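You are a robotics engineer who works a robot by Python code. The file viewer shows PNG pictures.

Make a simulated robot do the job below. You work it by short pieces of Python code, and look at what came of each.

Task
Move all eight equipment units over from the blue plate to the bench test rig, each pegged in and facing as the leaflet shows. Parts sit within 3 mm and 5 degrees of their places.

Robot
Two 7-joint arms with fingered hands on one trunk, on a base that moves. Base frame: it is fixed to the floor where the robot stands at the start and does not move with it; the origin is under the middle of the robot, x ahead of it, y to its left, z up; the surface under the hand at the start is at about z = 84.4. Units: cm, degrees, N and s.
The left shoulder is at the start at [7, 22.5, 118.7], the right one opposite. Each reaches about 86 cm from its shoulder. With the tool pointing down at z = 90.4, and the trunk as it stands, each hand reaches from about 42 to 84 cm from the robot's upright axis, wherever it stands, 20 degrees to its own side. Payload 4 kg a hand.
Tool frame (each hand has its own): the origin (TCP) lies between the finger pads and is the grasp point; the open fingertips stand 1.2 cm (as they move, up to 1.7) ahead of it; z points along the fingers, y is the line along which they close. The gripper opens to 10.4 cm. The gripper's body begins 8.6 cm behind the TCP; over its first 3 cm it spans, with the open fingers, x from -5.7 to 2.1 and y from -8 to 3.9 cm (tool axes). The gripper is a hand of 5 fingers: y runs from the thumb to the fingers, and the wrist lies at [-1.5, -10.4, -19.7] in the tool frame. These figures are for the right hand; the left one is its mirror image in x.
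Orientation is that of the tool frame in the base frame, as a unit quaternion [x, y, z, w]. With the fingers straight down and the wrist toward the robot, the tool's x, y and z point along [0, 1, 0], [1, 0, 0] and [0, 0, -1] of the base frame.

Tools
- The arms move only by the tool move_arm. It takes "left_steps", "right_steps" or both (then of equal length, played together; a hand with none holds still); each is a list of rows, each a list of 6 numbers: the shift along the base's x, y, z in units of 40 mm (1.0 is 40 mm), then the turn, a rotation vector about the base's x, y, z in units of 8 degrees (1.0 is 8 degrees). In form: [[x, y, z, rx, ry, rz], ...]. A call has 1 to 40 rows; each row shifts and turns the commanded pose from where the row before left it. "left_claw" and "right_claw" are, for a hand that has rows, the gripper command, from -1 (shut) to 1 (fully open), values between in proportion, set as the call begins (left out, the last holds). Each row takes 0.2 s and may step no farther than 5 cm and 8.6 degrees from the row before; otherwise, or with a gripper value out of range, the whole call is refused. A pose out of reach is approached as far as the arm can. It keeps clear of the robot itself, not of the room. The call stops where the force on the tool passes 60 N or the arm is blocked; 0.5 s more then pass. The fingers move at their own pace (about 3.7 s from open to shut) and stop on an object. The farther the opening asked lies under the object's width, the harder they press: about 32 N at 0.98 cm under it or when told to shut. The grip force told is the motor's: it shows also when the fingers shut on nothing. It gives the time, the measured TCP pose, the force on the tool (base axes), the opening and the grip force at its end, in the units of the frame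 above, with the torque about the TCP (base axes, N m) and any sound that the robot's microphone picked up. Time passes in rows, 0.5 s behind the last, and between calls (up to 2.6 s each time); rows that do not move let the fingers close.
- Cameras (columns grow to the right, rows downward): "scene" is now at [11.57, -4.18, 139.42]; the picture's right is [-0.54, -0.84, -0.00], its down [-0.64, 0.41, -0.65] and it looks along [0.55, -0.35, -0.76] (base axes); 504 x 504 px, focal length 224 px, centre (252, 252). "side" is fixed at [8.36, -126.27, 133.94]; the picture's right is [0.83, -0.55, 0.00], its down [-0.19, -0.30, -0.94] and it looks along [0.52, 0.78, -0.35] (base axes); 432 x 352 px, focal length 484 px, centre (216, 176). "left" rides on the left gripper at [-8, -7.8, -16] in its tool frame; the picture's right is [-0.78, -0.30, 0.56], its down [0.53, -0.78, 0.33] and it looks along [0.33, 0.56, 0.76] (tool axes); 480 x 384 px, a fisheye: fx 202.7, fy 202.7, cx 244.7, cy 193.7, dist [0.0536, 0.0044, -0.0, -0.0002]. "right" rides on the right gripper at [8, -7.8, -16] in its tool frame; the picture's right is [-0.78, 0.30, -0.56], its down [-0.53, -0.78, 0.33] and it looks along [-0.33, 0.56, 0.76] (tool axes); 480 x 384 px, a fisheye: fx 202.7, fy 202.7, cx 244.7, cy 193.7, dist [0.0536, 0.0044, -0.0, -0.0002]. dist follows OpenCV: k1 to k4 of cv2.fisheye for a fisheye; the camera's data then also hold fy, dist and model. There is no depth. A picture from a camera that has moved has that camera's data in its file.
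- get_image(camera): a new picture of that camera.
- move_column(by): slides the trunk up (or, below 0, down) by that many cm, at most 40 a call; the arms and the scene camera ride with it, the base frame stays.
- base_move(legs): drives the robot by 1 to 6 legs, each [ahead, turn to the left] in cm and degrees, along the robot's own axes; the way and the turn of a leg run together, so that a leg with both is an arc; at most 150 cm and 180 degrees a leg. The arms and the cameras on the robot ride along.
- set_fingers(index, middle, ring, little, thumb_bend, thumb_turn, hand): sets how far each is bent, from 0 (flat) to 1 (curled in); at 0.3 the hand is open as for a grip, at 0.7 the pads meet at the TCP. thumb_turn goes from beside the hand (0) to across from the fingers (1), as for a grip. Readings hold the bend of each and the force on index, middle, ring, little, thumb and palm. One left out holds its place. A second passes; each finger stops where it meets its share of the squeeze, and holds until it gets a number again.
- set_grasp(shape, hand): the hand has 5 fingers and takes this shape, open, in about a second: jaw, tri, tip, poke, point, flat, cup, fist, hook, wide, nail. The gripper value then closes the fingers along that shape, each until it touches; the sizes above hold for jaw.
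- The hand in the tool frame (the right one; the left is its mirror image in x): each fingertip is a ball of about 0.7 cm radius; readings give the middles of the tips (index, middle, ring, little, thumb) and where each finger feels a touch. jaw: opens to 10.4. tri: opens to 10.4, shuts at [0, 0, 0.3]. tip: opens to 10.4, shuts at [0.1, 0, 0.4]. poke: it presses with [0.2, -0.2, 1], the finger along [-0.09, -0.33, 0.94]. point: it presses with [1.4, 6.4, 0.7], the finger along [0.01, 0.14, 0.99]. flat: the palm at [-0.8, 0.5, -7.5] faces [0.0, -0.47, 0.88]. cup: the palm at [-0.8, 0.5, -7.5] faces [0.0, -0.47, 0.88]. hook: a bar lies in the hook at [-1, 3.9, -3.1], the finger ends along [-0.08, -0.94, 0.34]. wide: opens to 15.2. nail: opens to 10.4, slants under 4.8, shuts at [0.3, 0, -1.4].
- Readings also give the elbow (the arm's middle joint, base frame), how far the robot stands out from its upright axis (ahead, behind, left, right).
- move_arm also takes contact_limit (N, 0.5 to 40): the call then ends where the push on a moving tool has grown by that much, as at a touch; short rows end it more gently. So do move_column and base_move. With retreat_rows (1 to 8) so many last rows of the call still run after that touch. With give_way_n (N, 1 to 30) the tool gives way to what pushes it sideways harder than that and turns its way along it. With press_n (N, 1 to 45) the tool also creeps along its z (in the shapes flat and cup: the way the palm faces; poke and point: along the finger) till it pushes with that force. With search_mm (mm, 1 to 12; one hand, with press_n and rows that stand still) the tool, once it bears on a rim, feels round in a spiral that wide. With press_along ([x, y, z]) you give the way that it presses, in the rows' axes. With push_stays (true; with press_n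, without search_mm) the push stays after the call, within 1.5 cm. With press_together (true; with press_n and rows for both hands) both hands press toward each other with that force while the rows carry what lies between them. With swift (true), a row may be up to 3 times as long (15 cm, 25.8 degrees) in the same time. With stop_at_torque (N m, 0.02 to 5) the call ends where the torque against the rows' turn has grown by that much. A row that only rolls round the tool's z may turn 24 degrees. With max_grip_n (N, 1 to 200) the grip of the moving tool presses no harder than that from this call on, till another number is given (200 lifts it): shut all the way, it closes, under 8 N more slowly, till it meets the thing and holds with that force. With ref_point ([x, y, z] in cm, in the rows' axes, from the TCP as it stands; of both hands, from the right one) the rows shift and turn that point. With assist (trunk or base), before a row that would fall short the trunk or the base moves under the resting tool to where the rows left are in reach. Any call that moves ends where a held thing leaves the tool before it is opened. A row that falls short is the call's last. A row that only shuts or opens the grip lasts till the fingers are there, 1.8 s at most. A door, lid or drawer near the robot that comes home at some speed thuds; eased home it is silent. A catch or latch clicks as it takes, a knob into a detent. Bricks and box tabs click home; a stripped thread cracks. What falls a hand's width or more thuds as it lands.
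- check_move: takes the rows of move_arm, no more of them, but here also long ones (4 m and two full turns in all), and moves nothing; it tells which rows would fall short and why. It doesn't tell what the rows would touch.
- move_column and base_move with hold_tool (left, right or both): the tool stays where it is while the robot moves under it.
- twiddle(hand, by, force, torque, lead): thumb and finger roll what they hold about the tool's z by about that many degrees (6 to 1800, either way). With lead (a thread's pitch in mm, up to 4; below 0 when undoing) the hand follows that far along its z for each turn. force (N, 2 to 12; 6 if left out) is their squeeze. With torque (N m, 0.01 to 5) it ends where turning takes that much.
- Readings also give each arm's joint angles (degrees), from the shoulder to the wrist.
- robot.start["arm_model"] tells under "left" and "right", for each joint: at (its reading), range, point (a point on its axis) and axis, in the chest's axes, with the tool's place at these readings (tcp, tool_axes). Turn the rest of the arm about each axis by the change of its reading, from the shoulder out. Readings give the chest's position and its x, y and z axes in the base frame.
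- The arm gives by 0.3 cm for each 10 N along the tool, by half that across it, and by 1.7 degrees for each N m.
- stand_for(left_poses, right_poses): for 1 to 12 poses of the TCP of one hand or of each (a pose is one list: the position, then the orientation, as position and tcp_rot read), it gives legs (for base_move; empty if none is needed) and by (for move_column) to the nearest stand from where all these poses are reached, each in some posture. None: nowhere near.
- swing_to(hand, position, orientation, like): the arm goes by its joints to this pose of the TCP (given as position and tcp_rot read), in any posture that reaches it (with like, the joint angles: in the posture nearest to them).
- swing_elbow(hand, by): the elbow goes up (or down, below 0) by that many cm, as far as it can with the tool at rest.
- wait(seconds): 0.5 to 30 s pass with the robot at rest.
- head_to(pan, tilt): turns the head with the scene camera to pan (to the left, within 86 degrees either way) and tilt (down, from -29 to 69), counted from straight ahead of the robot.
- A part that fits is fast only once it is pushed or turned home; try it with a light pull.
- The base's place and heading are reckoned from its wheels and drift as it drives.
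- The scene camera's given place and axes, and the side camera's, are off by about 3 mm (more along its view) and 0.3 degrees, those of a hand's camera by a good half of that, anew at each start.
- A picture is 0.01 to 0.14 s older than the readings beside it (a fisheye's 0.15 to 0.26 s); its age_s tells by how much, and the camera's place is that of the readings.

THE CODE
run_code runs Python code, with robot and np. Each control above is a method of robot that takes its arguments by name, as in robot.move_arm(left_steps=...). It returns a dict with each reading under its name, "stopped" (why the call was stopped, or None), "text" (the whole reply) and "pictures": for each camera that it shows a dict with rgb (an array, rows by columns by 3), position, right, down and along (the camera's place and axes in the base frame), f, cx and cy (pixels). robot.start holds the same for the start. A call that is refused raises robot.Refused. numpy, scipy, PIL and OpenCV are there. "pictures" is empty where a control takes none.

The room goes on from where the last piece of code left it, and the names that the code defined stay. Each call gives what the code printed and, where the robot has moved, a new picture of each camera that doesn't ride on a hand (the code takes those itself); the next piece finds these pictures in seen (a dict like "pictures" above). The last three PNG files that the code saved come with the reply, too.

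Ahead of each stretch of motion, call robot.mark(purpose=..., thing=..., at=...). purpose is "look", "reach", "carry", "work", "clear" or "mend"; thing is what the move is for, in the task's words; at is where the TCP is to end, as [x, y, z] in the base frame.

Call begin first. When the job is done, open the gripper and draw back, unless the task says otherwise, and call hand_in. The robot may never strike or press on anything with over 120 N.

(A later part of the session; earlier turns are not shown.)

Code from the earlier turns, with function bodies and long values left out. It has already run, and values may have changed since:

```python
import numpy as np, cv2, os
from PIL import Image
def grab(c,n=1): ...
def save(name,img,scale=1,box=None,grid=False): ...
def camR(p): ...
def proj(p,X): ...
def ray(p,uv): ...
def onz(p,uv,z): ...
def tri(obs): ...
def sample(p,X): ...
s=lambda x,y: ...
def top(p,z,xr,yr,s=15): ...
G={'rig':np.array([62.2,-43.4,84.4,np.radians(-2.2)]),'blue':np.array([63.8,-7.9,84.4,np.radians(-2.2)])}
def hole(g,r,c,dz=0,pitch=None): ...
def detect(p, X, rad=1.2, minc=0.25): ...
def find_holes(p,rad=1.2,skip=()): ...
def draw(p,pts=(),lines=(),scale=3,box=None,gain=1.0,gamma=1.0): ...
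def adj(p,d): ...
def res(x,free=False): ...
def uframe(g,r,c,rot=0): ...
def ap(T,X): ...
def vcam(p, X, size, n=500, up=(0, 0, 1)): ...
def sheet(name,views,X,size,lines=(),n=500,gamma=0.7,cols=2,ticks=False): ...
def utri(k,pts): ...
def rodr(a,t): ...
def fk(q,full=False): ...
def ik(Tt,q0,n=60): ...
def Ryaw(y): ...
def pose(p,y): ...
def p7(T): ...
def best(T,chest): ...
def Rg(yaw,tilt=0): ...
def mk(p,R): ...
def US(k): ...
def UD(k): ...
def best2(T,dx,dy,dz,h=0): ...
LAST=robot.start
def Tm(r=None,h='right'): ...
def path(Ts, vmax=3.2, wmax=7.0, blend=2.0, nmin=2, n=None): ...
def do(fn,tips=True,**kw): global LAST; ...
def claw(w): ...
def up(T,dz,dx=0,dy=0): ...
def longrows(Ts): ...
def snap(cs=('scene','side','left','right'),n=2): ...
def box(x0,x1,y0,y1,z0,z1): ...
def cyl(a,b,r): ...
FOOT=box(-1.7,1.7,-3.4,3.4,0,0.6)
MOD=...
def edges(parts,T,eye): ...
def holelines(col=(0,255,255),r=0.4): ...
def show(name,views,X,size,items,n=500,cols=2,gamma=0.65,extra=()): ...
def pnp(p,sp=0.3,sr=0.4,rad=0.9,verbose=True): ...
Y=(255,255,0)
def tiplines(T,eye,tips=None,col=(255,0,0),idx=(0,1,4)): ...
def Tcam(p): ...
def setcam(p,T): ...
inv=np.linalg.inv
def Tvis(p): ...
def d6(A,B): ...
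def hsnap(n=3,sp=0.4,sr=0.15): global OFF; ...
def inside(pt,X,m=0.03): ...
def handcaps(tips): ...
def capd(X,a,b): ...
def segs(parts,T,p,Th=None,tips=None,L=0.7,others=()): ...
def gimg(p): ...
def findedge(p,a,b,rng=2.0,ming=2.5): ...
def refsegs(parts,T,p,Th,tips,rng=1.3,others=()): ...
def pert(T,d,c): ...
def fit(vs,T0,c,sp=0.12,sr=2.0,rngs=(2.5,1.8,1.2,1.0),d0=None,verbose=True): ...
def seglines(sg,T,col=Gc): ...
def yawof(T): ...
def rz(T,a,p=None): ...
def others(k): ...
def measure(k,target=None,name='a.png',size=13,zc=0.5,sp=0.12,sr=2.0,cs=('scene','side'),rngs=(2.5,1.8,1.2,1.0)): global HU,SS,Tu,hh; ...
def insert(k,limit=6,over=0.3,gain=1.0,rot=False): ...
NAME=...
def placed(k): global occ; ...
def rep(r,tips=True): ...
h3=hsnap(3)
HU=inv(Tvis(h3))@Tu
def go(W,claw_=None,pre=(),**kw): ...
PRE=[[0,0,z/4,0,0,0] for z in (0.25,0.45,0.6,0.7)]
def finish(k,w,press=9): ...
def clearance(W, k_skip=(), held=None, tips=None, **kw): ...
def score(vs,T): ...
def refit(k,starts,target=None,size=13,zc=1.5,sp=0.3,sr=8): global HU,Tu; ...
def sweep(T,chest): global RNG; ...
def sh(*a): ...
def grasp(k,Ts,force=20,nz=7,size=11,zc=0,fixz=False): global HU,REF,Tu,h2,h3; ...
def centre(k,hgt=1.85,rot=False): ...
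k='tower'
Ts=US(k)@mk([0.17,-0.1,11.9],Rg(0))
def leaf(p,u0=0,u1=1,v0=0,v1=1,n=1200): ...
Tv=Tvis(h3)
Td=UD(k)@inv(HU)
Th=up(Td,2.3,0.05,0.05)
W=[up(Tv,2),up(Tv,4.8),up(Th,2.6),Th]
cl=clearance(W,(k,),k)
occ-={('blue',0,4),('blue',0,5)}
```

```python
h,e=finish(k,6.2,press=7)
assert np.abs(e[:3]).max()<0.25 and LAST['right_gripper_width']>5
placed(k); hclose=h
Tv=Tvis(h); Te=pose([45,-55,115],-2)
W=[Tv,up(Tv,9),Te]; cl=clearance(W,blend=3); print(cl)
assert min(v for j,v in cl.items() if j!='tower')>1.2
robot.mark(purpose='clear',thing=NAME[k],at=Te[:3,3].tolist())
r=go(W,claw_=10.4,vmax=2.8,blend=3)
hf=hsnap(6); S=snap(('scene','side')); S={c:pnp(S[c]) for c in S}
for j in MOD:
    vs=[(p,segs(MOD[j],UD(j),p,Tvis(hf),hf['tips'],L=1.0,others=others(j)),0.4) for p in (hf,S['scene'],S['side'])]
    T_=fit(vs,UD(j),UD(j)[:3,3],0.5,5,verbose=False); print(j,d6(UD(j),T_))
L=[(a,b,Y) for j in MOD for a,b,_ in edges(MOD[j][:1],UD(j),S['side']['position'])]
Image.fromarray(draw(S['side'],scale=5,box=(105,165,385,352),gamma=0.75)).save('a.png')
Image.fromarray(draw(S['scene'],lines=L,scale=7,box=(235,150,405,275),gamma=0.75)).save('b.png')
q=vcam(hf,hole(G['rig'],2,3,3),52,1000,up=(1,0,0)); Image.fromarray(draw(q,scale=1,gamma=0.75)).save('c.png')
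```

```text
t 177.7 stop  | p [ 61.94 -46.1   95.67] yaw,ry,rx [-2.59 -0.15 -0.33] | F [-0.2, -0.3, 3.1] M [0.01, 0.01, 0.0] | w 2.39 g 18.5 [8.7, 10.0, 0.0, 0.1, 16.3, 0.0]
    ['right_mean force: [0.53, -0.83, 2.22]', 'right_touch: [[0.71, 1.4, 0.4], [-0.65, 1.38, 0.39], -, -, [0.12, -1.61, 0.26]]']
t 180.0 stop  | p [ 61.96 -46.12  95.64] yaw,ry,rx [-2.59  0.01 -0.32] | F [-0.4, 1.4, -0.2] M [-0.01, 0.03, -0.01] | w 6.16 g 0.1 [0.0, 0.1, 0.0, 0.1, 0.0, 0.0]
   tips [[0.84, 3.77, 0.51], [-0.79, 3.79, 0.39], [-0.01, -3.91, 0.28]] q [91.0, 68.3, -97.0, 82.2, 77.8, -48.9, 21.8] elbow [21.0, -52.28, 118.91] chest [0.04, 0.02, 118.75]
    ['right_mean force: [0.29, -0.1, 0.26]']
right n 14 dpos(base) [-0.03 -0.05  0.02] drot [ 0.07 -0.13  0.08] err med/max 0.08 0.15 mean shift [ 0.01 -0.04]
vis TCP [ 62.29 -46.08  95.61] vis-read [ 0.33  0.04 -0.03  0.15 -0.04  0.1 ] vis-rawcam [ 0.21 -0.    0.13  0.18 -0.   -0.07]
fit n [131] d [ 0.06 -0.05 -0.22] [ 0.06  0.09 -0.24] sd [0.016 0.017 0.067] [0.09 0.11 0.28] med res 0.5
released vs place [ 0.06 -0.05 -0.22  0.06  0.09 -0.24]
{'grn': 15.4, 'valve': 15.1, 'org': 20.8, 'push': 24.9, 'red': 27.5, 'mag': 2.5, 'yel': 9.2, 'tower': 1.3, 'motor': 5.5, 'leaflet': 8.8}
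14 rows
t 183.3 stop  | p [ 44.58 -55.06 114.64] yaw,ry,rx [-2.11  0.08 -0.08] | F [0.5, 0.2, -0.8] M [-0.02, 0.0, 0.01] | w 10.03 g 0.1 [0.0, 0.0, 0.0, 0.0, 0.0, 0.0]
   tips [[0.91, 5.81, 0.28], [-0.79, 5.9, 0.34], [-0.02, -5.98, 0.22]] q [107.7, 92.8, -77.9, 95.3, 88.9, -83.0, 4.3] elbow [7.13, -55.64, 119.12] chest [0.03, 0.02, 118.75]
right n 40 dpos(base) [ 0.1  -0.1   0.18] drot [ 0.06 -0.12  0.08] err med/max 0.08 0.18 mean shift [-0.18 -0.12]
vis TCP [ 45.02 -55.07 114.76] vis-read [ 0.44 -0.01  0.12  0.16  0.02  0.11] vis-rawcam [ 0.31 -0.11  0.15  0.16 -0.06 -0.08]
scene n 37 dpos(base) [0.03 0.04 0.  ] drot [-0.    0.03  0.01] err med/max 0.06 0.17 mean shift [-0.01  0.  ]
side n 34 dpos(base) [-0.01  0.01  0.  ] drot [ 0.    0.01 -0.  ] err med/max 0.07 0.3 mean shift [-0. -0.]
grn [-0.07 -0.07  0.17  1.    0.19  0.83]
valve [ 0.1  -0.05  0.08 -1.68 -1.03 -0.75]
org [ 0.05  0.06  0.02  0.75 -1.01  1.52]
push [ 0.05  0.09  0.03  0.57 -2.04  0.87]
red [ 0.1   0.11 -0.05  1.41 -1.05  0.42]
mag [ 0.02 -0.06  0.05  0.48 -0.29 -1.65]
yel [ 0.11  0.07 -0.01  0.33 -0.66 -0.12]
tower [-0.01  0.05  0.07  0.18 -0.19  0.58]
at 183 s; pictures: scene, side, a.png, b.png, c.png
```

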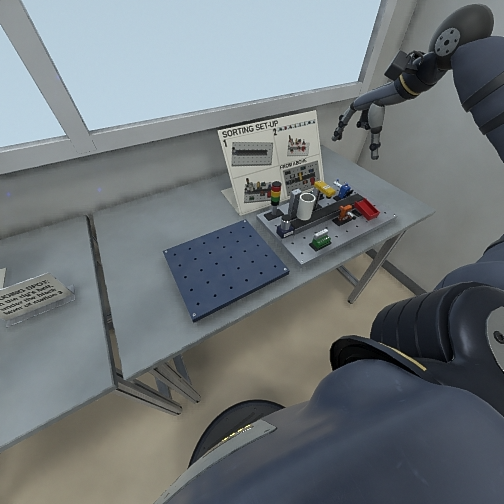

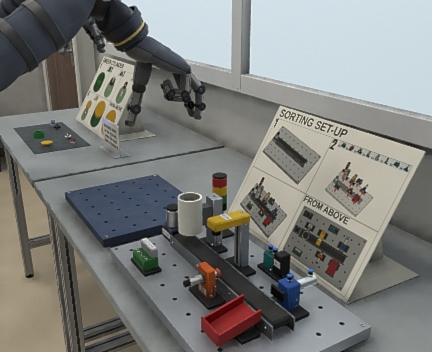

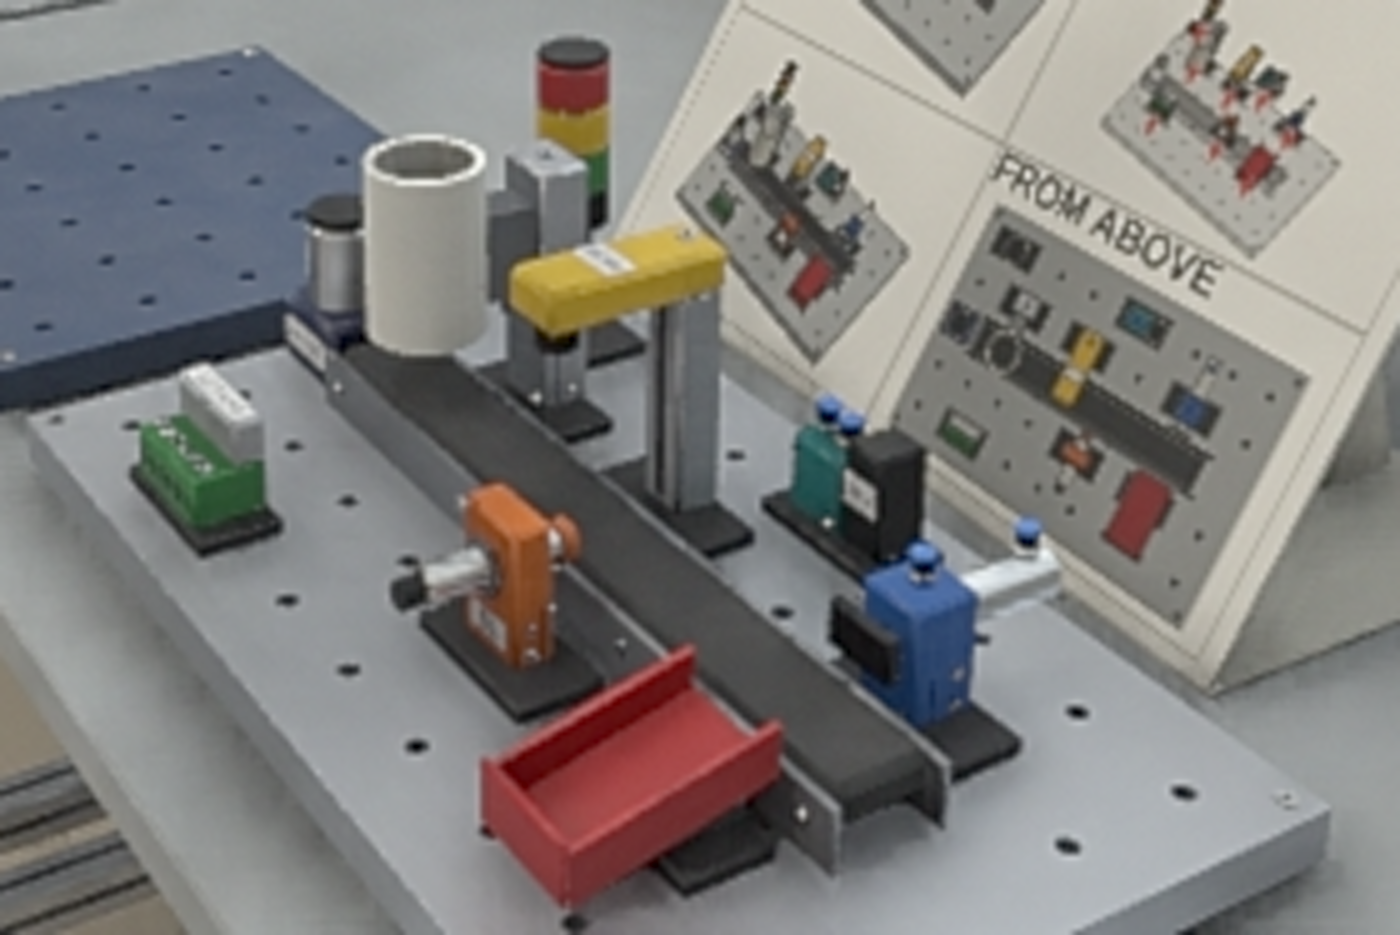

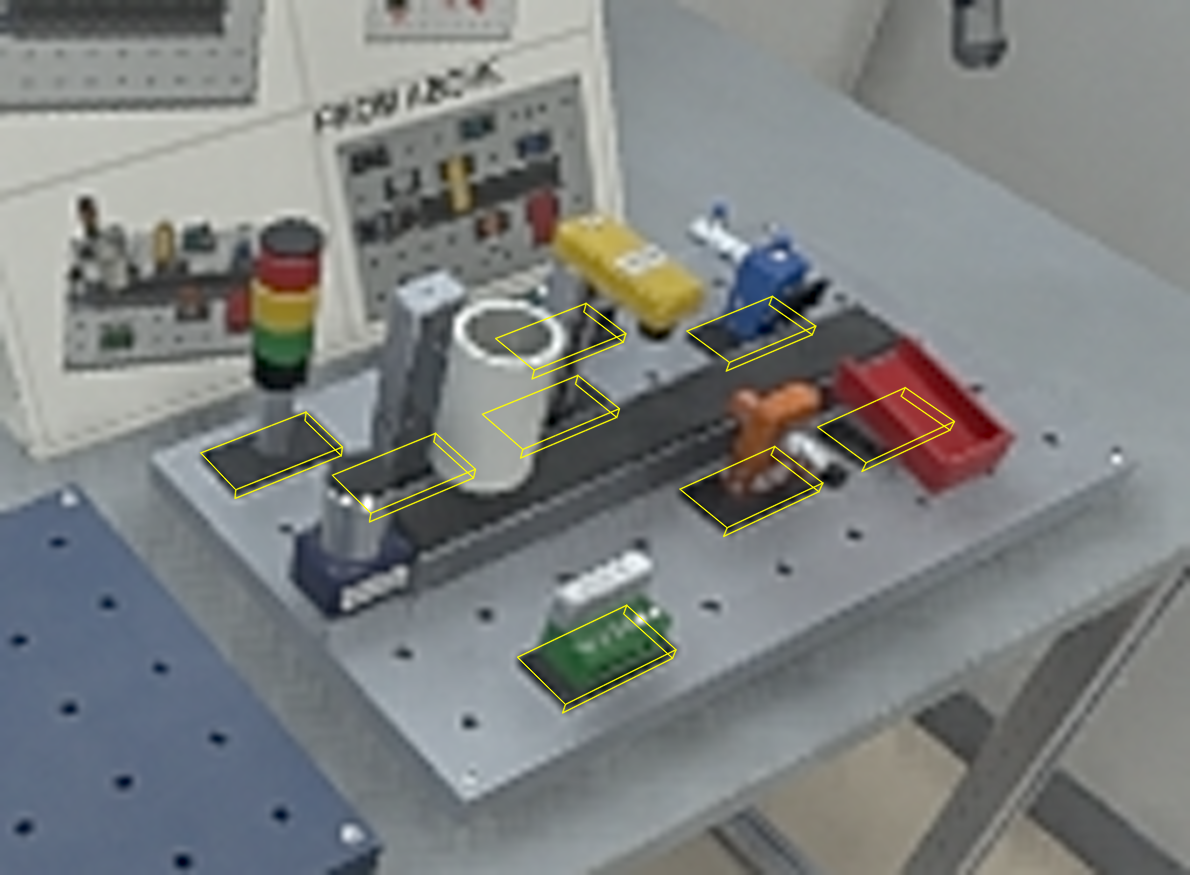

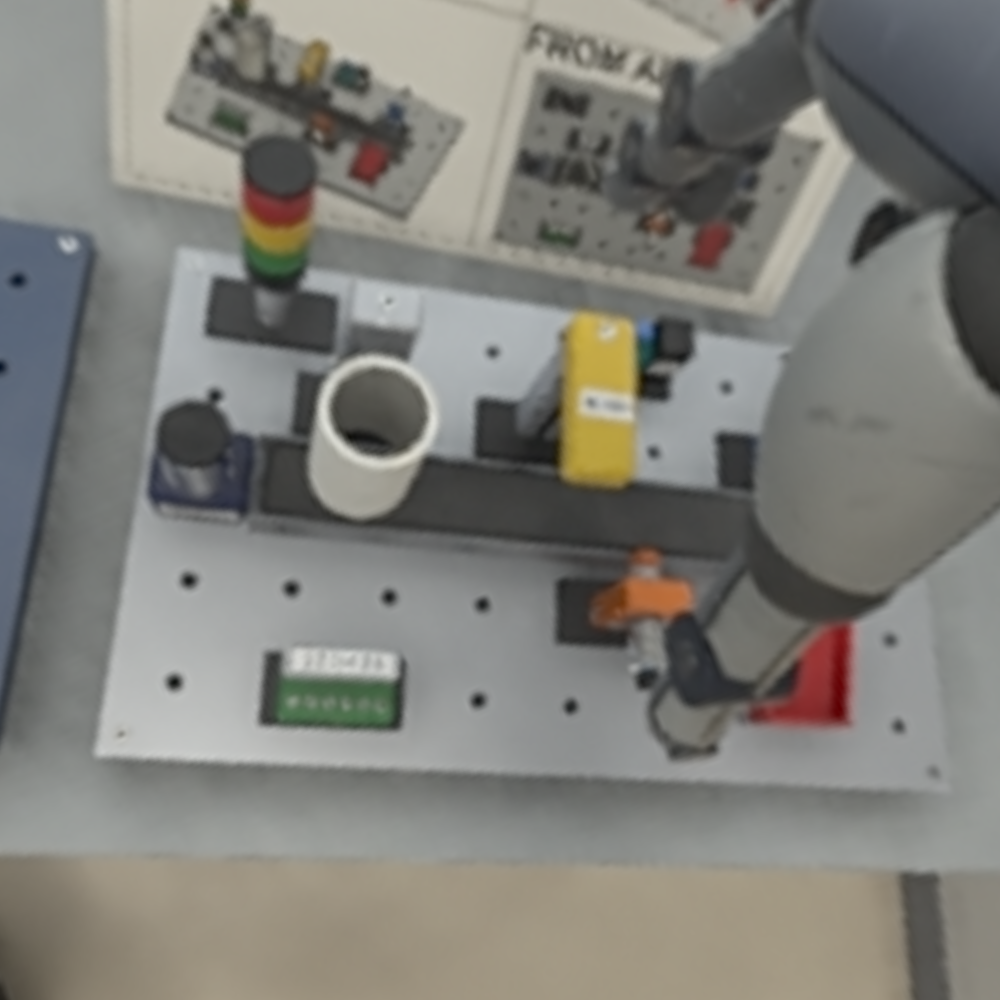

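Request:
hand_in()

```text
Handed in.
```

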